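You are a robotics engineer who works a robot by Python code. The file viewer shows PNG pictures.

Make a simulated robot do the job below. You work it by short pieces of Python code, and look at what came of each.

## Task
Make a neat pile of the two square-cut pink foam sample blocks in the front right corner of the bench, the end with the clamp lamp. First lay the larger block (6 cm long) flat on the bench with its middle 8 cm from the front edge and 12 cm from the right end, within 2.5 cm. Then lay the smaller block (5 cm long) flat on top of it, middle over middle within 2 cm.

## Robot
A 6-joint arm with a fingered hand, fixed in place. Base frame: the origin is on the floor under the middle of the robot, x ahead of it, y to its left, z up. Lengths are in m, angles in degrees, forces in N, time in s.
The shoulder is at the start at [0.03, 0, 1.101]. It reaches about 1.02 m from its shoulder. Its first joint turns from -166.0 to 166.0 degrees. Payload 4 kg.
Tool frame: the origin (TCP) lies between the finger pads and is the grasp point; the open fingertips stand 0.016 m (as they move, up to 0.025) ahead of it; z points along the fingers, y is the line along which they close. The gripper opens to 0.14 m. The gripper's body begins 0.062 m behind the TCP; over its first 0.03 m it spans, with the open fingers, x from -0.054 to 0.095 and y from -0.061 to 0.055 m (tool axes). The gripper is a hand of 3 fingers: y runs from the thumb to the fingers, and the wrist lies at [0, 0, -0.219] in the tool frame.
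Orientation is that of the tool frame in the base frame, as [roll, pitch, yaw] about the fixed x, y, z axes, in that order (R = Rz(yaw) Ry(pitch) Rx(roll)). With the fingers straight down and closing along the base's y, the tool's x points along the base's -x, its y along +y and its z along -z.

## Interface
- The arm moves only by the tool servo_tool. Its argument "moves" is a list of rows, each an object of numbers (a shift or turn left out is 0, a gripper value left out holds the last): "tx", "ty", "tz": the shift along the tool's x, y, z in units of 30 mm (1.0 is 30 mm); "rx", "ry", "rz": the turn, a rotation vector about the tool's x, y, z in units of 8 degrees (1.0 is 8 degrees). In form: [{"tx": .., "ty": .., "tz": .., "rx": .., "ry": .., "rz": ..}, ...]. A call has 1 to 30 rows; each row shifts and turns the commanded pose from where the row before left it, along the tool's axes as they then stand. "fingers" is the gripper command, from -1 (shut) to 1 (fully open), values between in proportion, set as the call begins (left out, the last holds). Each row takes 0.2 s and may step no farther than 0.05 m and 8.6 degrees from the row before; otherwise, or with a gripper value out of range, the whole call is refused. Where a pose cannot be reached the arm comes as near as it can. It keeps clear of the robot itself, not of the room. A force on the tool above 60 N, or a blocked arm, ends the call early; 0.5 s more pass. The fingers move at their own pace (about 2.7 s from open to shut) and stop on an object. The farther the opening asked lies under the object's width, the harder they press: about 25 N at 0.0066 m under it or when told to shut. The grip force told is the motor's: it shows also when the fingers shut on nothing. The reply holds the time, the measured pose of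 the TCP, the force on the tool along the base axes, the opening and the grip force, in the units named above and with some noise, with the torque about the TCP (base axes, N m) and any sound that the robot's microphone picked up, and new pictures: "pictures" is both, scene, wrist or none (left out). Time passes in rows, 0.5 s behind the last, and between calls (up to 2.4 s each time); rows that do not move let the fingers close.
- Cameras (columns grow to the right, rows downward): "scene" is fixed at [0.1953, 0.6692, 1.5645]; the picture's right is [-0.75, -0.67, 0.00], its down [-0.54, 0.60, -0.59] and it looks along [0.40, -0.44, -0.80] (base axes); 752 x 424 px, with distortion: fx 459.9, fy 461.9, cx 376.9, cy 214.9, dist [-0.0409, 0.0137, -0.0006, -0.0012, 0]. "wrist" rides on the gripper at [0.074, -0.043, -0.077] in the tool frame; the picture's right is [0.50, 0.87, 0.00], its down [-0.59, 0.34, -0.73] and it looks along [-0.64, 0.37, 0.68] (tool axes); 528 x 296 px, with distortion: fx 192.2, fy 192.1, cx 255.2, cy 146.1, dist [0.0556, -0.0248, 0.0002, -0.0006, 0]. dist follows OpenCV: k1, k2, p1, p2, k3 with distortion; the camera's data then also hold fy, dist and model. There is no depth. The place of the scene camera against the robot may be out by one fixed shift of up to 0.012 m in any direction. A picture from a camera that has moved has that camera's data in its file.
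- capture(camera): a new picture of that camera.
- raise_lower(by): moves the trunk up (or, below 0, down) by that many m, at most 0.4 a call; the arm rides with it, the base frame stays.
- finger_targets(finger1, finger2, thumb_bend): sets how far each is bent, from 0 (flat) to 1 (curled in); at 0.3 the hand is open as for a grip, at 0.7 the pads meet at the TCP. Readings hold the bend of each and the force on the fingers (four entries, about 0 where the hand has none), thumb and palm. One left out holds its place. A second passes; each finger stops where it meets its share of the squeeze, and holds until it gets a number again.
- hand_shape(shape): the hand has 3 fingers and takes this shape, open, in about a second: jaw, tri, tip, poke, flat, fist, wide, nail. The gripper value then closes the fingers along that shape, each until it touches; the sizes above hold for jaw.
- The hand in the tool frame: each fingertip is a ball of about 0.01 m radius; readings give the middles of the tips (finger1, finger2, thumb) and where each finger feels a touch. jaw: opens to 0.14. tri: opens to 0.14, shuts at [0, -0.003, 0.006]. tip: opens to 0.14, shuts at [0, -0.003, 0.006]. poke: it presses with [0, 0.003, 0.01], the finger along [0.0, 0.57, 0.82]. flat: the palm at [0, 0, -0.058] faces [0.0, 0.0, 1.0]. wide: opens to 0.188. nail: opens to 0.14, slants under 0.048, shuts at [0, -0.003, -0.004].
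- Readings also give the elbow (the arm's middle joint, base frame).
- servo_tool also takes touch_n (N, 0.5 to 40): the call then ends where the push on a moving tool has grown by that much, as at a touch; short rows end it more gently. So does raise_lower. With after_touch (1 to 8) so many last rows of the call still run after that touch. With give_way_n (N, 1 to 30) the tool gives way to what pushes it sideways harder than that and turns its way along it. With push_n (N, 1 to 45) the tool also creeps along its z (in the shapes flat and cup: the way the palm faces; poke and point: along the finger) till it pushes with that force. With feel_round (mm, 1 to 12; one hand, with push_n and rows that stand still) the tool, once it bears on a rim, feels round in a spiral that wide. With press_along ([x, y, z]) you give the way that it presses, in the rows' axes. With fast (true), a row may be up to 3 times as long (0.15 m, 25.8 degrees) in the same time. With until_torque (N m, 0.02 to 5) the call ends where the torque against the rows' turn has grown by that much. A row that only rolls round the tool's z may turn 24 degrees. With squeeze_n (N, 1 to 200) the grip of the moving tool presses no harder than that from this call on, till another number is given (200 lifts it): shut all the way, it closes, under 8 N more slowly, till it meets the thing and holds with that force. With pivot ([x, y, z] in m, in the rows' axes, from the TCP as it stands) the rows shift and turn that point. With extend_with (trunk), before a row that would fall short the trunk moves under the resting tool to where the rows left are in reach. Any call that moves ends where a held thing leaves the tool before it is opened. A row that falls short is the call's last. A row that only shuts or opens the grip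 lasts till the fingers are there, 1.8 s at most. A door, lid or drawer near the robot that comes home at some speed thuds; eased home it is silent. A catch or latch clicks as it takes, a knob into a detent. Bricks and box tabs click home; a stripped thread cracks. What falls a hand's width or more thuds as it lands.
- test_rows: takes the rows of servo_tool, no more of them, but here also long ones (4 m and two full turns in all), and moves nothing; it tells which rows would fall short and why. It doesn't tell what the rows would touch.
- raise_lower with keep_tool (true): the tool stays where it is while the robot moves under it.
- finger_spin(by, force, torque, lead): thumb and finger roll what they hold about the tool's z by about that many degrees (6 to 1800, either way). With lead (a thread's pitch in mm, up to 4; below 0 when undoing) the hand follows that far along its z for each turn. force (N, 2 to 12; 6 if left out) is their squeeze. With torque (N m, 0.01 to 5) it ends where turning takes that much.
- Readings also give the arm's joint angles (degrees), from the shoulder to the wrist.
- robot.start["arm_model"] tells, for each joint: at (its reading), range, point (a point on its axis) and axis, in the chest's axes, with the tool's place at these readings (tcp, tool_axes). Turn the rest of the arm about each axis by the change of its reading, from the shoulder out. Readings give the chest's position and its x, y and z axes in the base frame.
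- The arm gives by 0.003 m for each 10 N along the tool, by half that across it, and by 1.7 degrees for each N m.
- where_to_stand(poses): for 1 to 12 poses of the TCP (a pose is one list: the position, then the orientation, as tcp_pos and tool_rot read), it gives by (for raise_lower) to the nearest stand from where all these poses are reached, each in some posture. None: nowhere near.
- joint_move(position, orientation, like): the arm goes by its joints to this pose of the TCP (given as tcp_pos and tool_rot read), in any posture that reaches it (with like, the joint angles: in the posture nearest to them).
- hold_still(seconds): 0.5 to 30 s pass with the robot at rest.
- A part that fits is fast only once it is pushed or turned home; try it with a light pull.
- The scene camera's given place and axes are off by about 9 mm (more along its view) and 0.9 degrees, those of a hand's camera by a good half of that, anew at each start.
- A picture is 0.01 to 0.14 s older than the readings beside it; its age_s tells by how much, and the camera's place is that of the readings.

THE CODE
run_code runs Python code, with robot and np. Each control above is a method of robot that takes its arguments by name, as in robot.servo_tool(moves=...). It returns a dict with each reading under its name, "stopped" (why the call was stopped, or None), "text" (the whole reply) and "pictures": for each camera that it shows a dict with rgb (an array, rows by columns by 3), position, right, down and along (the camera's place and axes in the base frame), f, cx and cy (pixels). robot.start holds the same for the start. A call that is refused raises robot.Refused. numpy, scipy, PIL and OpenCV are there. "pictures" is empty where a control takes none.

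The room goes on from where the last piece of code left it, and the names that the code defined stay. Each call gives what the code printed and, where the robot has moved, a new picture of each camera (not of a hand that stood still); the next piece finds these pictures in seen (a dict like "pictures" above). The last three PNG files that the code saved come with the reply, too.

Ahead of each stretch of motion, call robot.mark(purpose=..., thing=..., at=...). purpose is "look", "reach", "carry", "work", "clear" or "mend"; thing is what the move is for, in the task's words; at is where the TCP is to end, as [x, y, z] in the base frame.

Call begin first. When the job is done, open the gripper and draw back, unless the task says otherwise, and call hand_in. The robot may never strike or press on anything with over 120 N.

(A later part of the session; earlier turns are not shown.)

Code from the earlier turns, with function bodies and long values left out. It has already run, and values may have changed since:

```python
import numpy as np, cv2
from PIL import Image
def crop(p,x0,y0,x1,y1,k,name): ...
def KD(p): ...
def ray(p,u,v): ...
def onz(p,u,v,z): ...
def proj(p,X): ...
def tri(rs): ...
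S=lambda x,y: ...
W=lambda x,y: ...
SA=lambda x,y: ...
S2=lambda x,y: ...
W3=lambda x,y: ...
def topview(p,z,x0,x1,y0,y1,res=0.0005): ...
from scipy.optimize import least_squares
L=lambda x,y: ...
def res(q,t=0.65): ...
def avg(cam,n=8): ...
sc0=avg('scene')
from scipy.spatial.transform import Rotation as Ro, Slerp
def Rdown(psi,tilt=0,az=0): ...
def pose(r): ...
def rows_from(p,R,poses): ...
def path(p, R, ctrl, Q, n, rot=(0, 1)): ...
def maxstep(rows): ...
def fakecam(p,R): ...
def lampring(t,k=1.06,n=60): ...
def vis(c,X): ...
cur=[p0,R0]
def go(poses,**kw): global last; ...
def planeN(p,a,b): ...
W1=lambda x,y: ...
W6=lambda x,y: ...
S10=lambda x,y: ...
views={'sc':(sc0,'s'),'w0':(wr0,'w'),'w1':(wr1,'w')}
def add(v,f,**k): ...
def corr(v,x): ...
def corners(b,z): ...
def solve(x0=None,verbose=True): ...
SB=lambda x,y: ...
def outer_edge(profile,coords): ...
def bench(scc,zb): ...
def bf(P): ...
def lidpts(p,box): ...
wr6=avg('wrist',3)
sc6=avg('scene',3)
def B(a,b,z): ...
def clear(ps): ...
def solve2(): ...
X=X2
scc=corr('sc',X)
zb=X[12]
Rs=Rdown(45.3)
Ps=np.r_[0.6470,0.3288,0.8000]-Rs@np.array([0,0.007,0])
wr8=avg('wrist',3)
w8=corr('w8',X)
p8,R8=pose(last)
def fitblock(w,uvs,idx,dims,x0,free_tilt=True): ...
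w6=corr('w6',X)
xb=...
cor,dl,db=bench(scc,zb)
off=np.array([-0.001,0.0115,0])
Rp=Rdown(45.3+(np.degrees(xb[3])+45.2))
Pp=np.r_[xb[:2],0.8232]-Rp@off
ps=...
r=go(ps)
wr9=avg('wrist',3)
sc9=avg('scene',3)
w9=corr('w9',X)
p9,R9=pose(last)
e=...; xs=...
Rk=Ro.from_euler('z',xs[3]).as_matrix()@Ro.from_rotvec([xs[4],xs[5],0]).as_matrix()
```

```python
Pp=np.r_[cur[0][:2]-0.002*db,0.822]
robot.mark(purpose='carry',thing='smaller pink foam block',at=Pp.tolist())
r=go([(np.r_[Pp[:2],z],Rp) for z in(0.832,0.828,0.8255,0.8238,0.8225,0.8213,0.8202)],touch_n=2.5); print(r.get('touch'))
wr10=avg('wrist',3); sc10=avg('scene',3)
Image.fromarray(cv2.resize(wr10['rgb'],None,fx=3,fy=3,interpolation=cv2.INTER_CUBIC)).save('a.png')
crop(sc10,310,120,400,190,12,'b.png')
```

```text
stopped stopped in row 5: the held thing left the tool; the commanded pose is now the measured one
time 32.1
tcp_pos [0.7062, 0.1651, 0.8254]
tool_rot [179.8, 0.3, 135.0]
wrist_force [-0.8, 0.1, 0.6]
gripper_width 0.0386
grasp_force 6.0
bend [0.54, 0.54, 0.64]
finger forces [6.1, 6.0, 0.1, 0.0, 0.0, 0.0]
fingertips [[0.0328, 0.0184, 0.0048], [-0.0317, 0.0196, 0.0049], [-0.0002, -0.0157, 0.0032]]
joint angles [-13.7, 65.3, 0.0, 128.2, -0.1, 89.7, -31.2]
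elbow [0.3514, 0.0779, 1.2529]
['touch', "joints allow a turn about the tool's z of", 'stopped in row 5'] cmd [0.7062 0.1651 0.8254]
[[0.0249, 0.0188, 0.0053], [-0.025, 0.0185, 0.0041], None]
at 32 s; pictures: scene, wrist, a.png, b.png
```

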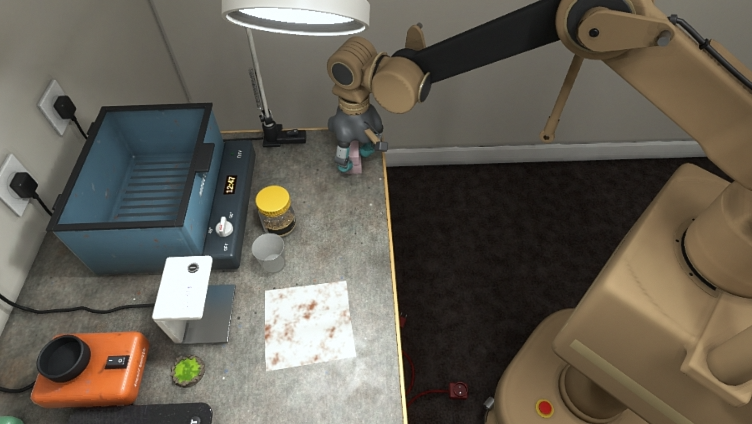

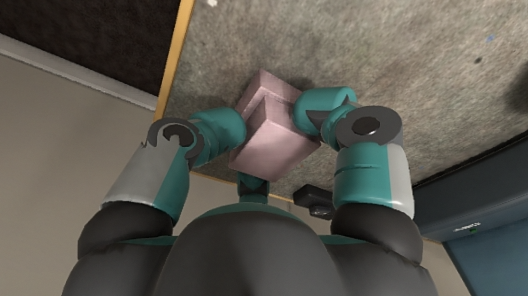

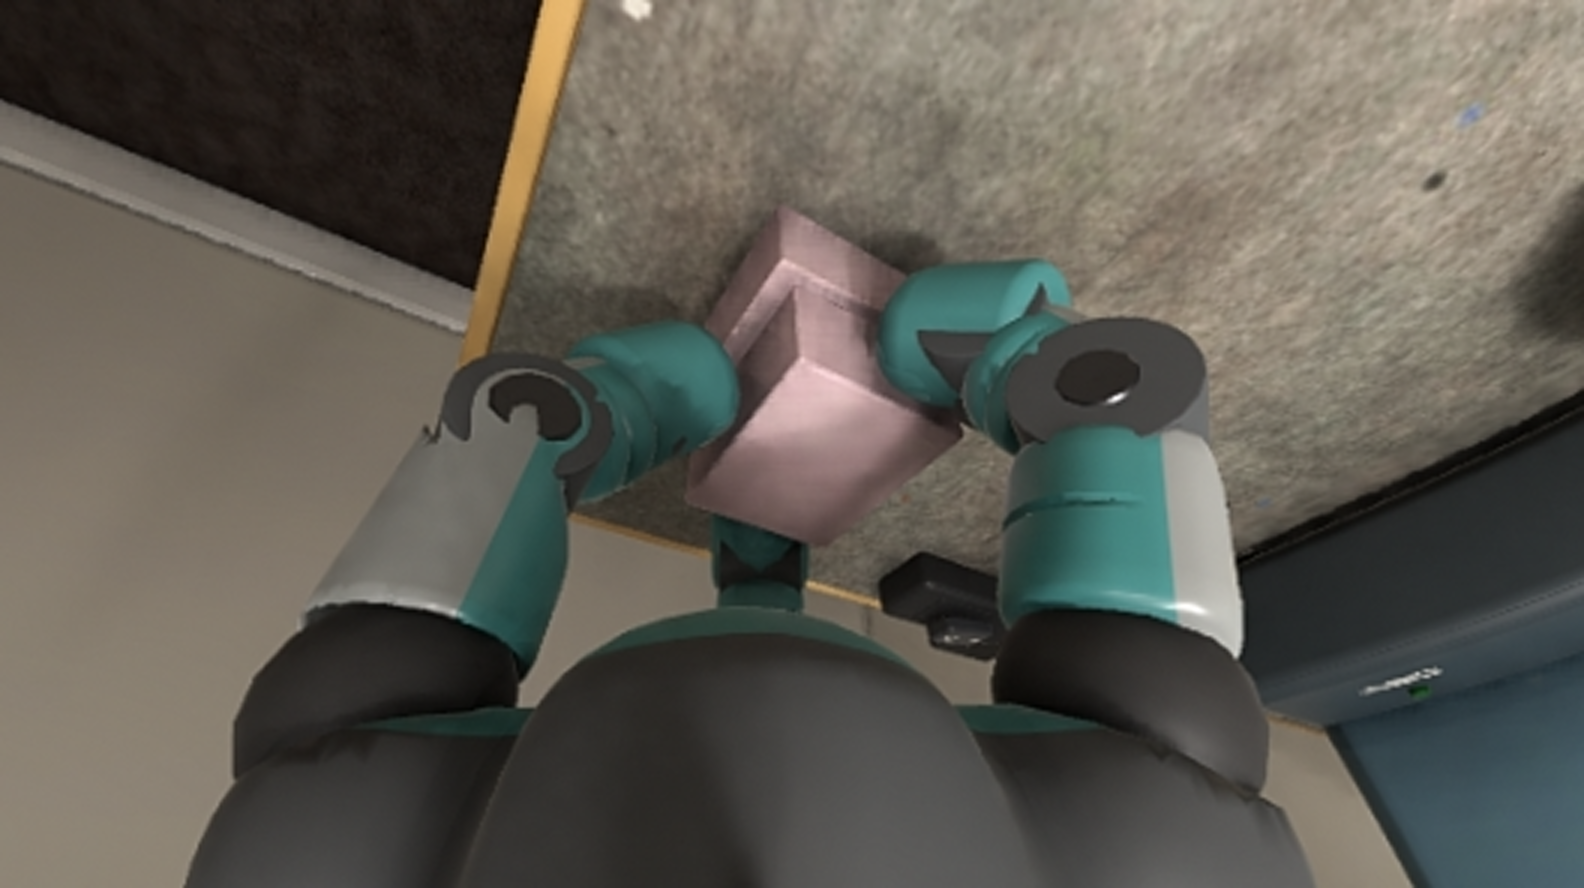

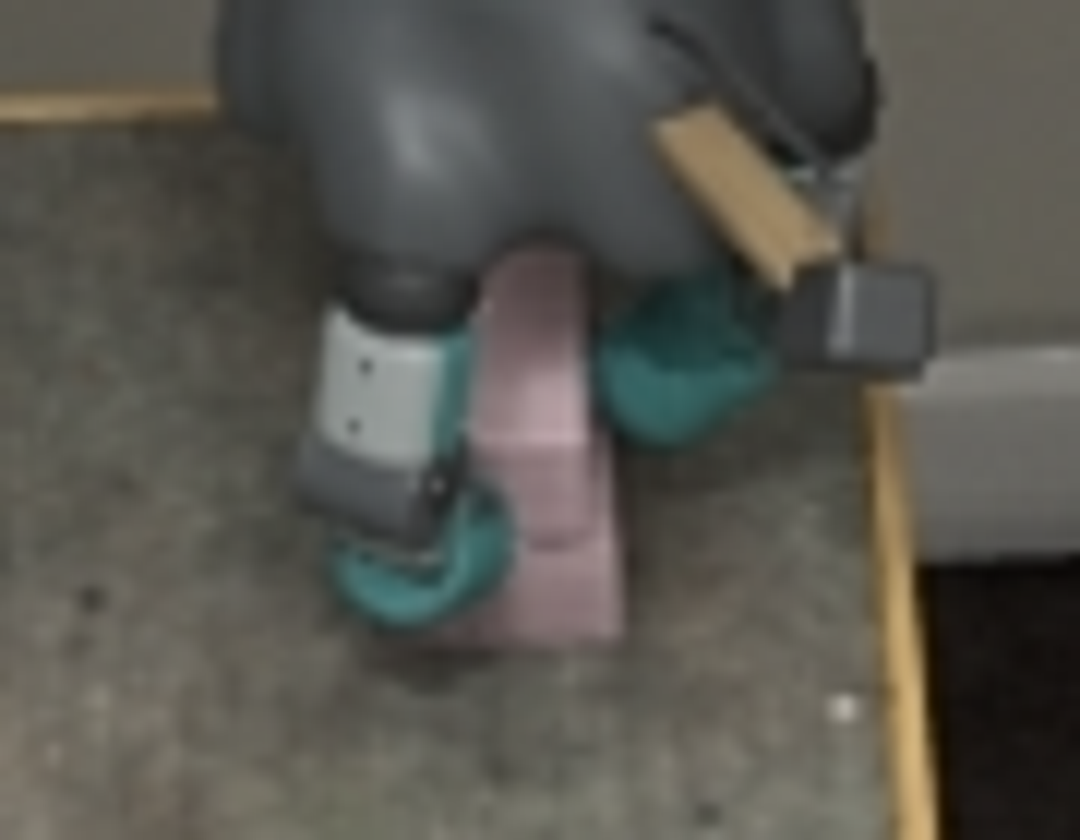

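```python
views['w10']=(wr10,'w'); w10=corr('w10',X); p10,R10=pose(last)
xs,e=fitblock(w10,[W3(*q) for q in[(803,358),(964,431),(820,547),(685,500),(797,285)]],[(-1,-1,0),(-1,1,0),(1,1,0),(1,-1,0),(-1,-1,1)],(0.0497,0.0397,0.024),[0.717,0.173,0.83,-0.78,0,0])
print(xs[:3],np.degrees(xs[3:]),e,'in tool',R10.T@(xs[:3]-p10),bf(xs))
print('big near corner top',bf(onz(w10,*W3(785,261),zb+0.0236)),'bottom',bf(onz(w10,*W3(782,206),zb)))
robot.mark(purpose='carry',thing='smaller pink foam block',at=(cur[0]-[0,0,0.002]).tolist())
c0=cur[0].copy(); Rc=cur[1].copy()
r=go([(c0-[0,0,dz],Rc) for dz in(0.001,0.002,0.003)],touch_n=2.0); print(r.get('touch'))
wr11=avg('wrist',3); sc11=avg('scene',3)
Image.fromarray(cv2.resize(wr11['rgb'],None,fx=3,fy=3,interpolation=cv2.INTER_CUBIC)).save('a.png')
crop(sc11,310,120,400,190,12,'b.png')
```

```text
[0.7164 0.1741 0.8254] [-46.8018  -0.4951  -1.0963] 0.7725682929645359 in tool [-0.0008  0.0136  0.    ] [0.1211 0.0808]
big near corner top [0.1498 0.0562] bottom [0.1496 0.0563]
stopped stopped in row 3: the force on the tool changed by as much as was asked; the commanded pose now lies on the row's line, as far along as the tool got
time 33.2
tcp_pos [0.7065, 0.1653, 0.8249]
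tool_rot [179.8, 0.3, 135.0]
wrist_force [-0.8, 0.2, 1.7]
gripper_width 0.0386
grasp_force 5.6
bend [0.54, 0.54, 0.64]
finger forces [6.3, 6.2, 0.1, 0.0, 0.0, 0.0]
fingertips [[0.0328, 0.0184, 0.0048], [-0.0317, 0.0196, 0.0049], [-0.0002, -0.0157, 0.0032]]
joint angles [-13.7, 65.4, 0.0, 128.2, -0.1, 89.7, -31.2]
elbow [0.3508, 0.0781, 1.2512]
['touch', "joints allow a turn about the tool's z of", 'stopped in row 3'] cmd [0.7065 0.1653 0.8249]
[[0.0244, 0.0193, 0.0055], [-0.0244, 0.0194, 0.0054], None]
at 33 s; pictures: scene, wrist, a.png, b.png
```

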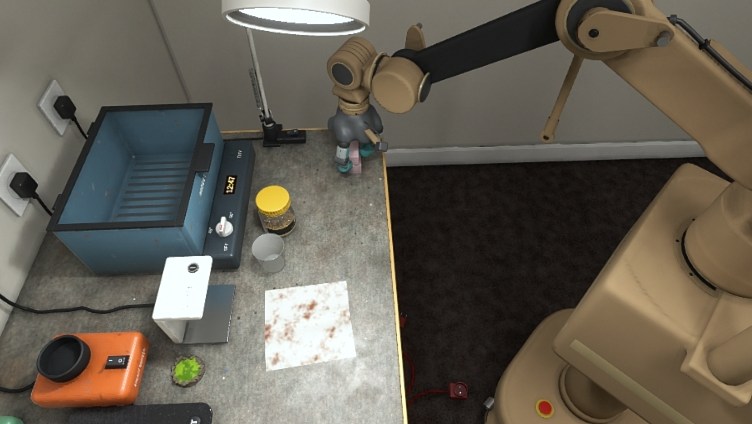

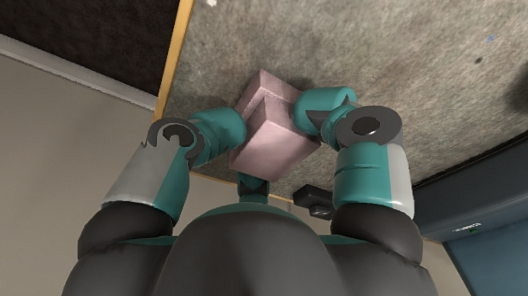

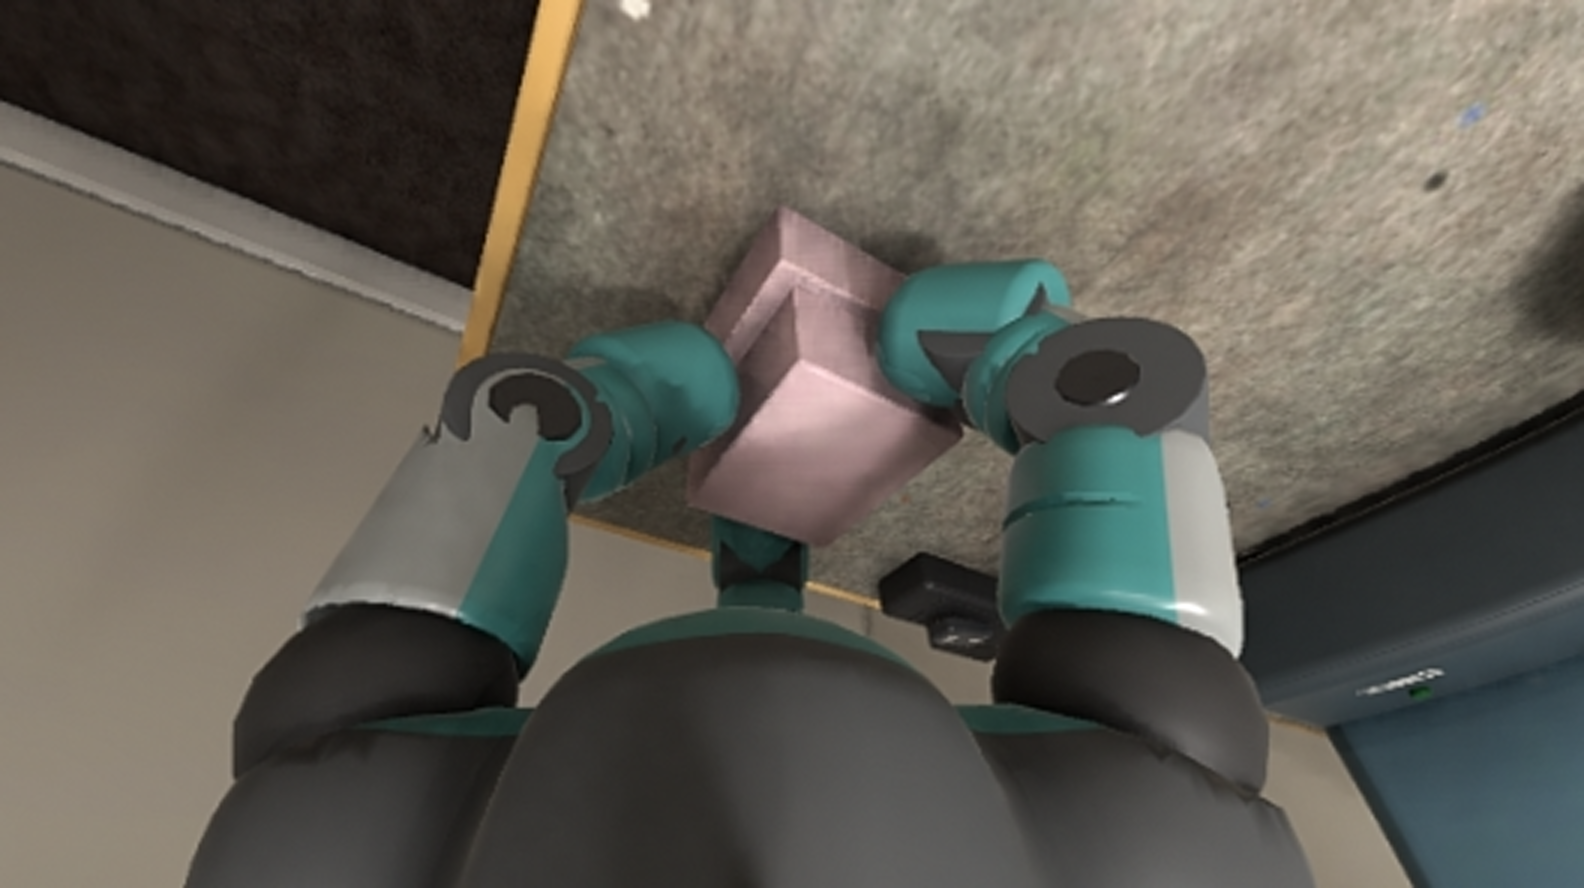

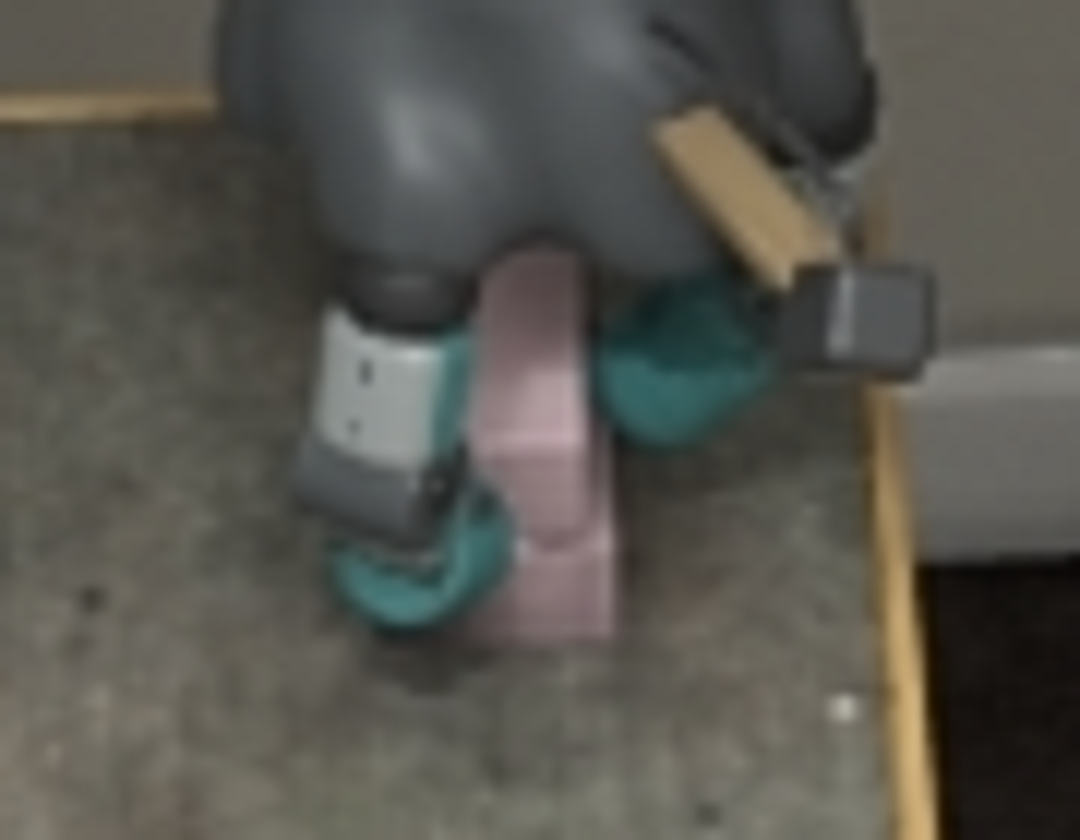

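```python
c0=cur[0].copy(); Rc=cur[1].copy(); Pe=np.array([0.56,0.06,0.90])
robot.mark(purpose='clear',thing='smaller pink foam block',at=Pe.tolist())
r=go([(c0,Rc)]*3,fingers=0.35)
assert r['gripper_width']>0.075 and max(r['finger forces'])<1
ps=[(c0+[0,0,dz],Rc) for dz in(0.008,0.021,0.036)]
ps+=path(ps[-1][0],Rc,[c0+[-0.01,-0.008,0.058],Pe],Rc,8)
r=go(ps,fingers=1)
wr12=avg('wrist',3); sc12=avg('scene',8)
crop(sc12,310,110,400,190,12,'a.png')
Image.fromarray(np.hstack([cv2.resize(s_['rgb'][100:400,130:420],None,fx=2.5,fy=2.5,interpolation=cv2.INTER_CUBIC) for s_ in(sc0,sc12)])).save('b.png')
Image.fromarray(cv2.resize(wr12['rgb'],None,fx=3,fy=3,interpolation=cv2.INTER_CUBIC)).save('c.png')
```

```text
stopped None
time 34.6
tcp_pos [0.7063, 0.1642, 0.8246]
tool_rot [179.8, 0.3, 135.0]
wrist_force [-0.3, 0.3, 0.1]
gripper_width 0.0942
grasp_force 0.0
bend [0.43, 0.43, 0.43]
finger forces [0.0, 0.1, 0.0, 0.0, 0.0, 0.1]
fingertips [[0.0501, 0.0297, 0.0057], [-0.0498, 0.0294, 0.0055], [0.0, -0.0565, 0.0059]]
joint angles [-13.7, 65.4, 0.0, 128.3, -0.2, 89.7, -31.2]
elbow [0.3505, 0.0762, 1.2504]
['mean force', "joints allow a turn about the tool's z of"] cmd [0.7065 0.1653 0.8249]
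stopped None
time 37.3
tcp_pos [0.56, 0.0604, 0.8998]
tool_rot [179.7, 0.3, 135.0]
wrist_force [1.0, -0.1, -0.1]
gripper_width 0.1398
grasp_force 0.0
bend [0.29, 0.29, 0.3]
finger forces [0.0, 0.0, 0.0, 0.1, 0.0, 0.0]
fingertips [[0.0704, 0.0396, 0.006], [-0.0704, 0.0402, 0.0068], [0.0, -0.0801, 0.0058]]
joint angles [-6.4, 38.5, 0.0, 142.5, -0.1, 89.6, -38.5]
elbow [0.2539, 0.0246, 1.3834]
["joints allow a turn about the tool's z of"] cmd [0.56 0.06 0.9 ]
at 37 s; pictures: scene, wrist, a.png, b.png, c.png
```

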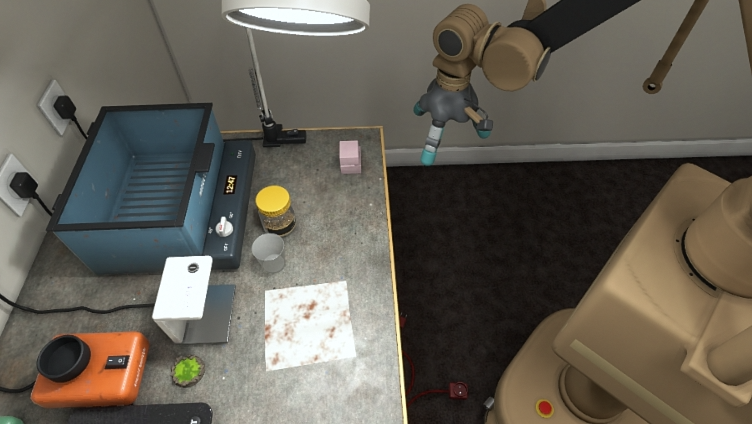

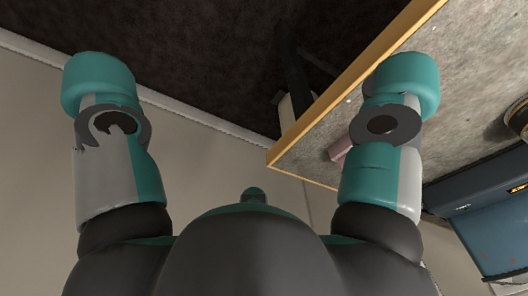

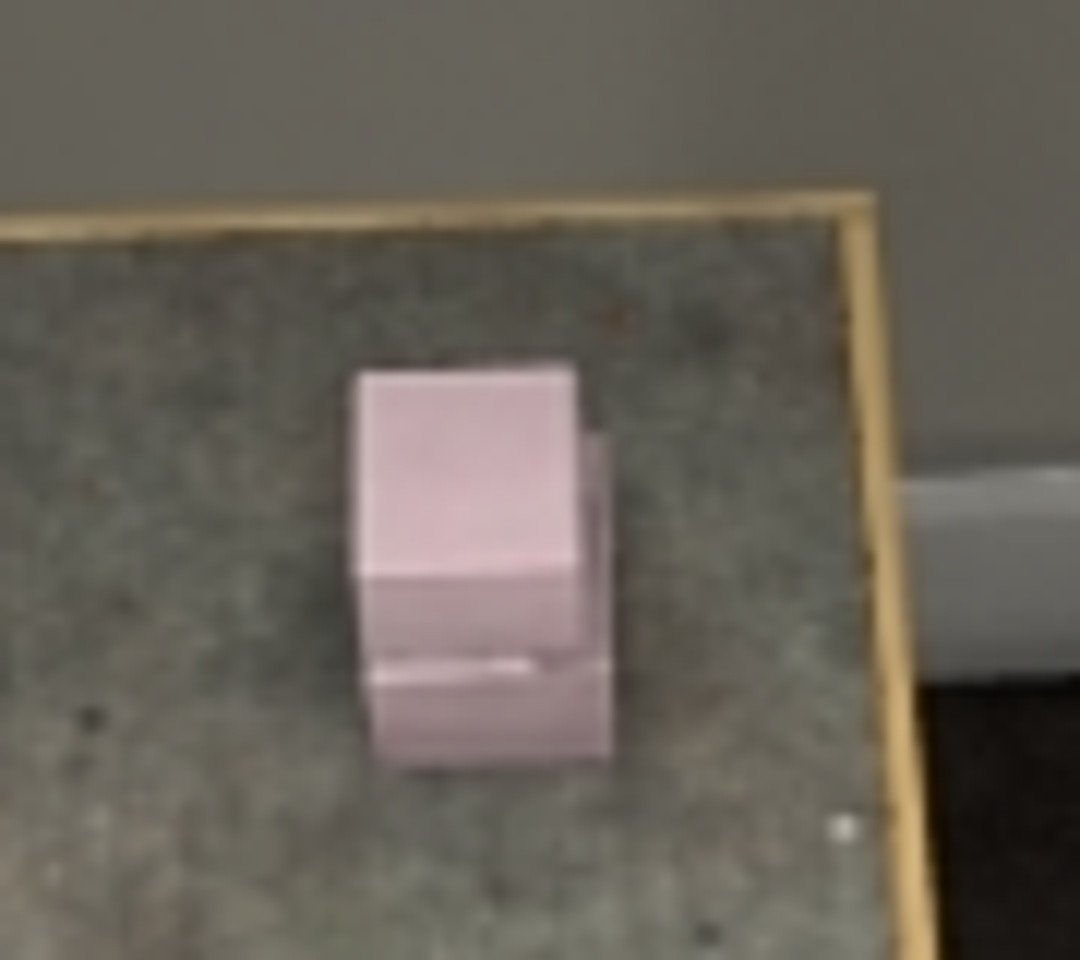

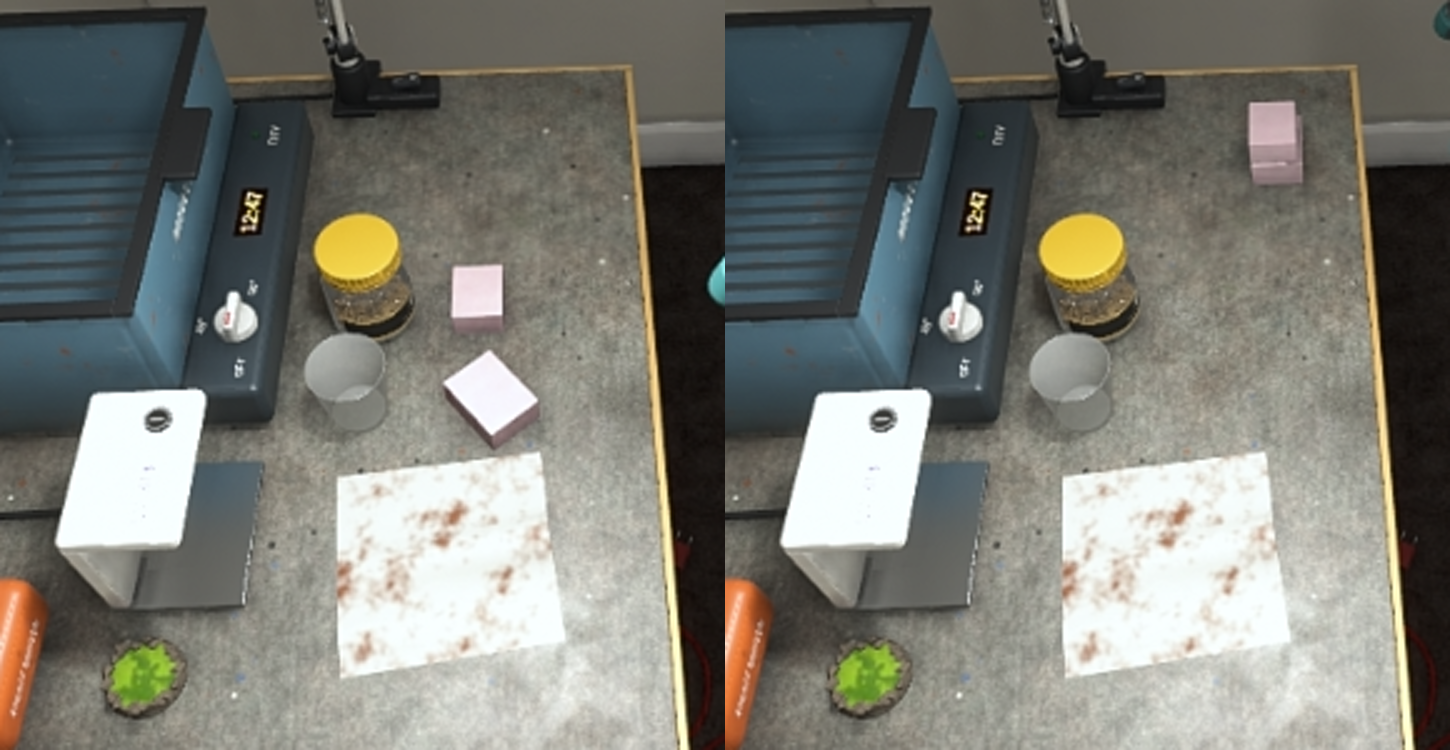

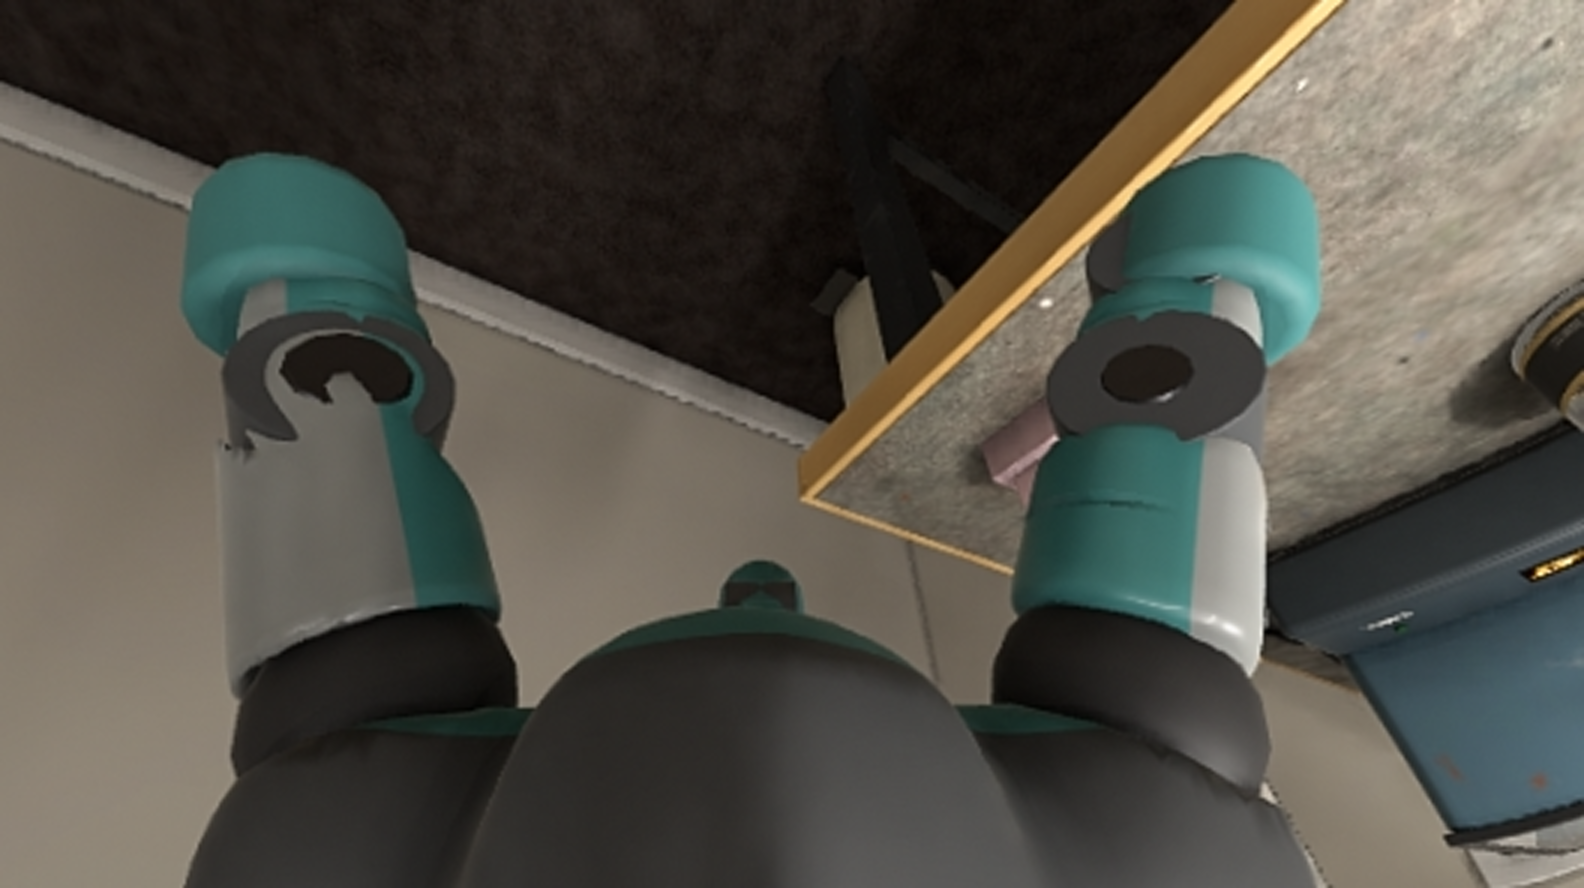

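```python
F=lambda x,y:(310+x/12-.5,110+y/12-.5)
top=np.array([bf(onz(scc,*F(*q),zb+0.0475)) for q in[(357,373),(575,367),(580,563),(357,574)]]); print('small',top,top.mean(0))
bg=np.array([bf(onz(scc,*F(*q),zb+0.0236)) for q in[(368,680),(612,667),(607,436)]]); print('big',bg,(bg[0]+bg[2])/2)
```

```text
small [[0.095  0.1008]
 [0.0953 0.0608]
 [0.1443 0.0612]
 [0.1452 0.1009]] [0.1199 0.0809]
big [[0.1487 0.1003]
 [0.1476 0.0561]
 [0.0895 0.0553]] [0.1191 0.0778]
at 37 s; pictures: none, as the robot has not moved
```

Request:
hand_in()

```text
Handed in.
```

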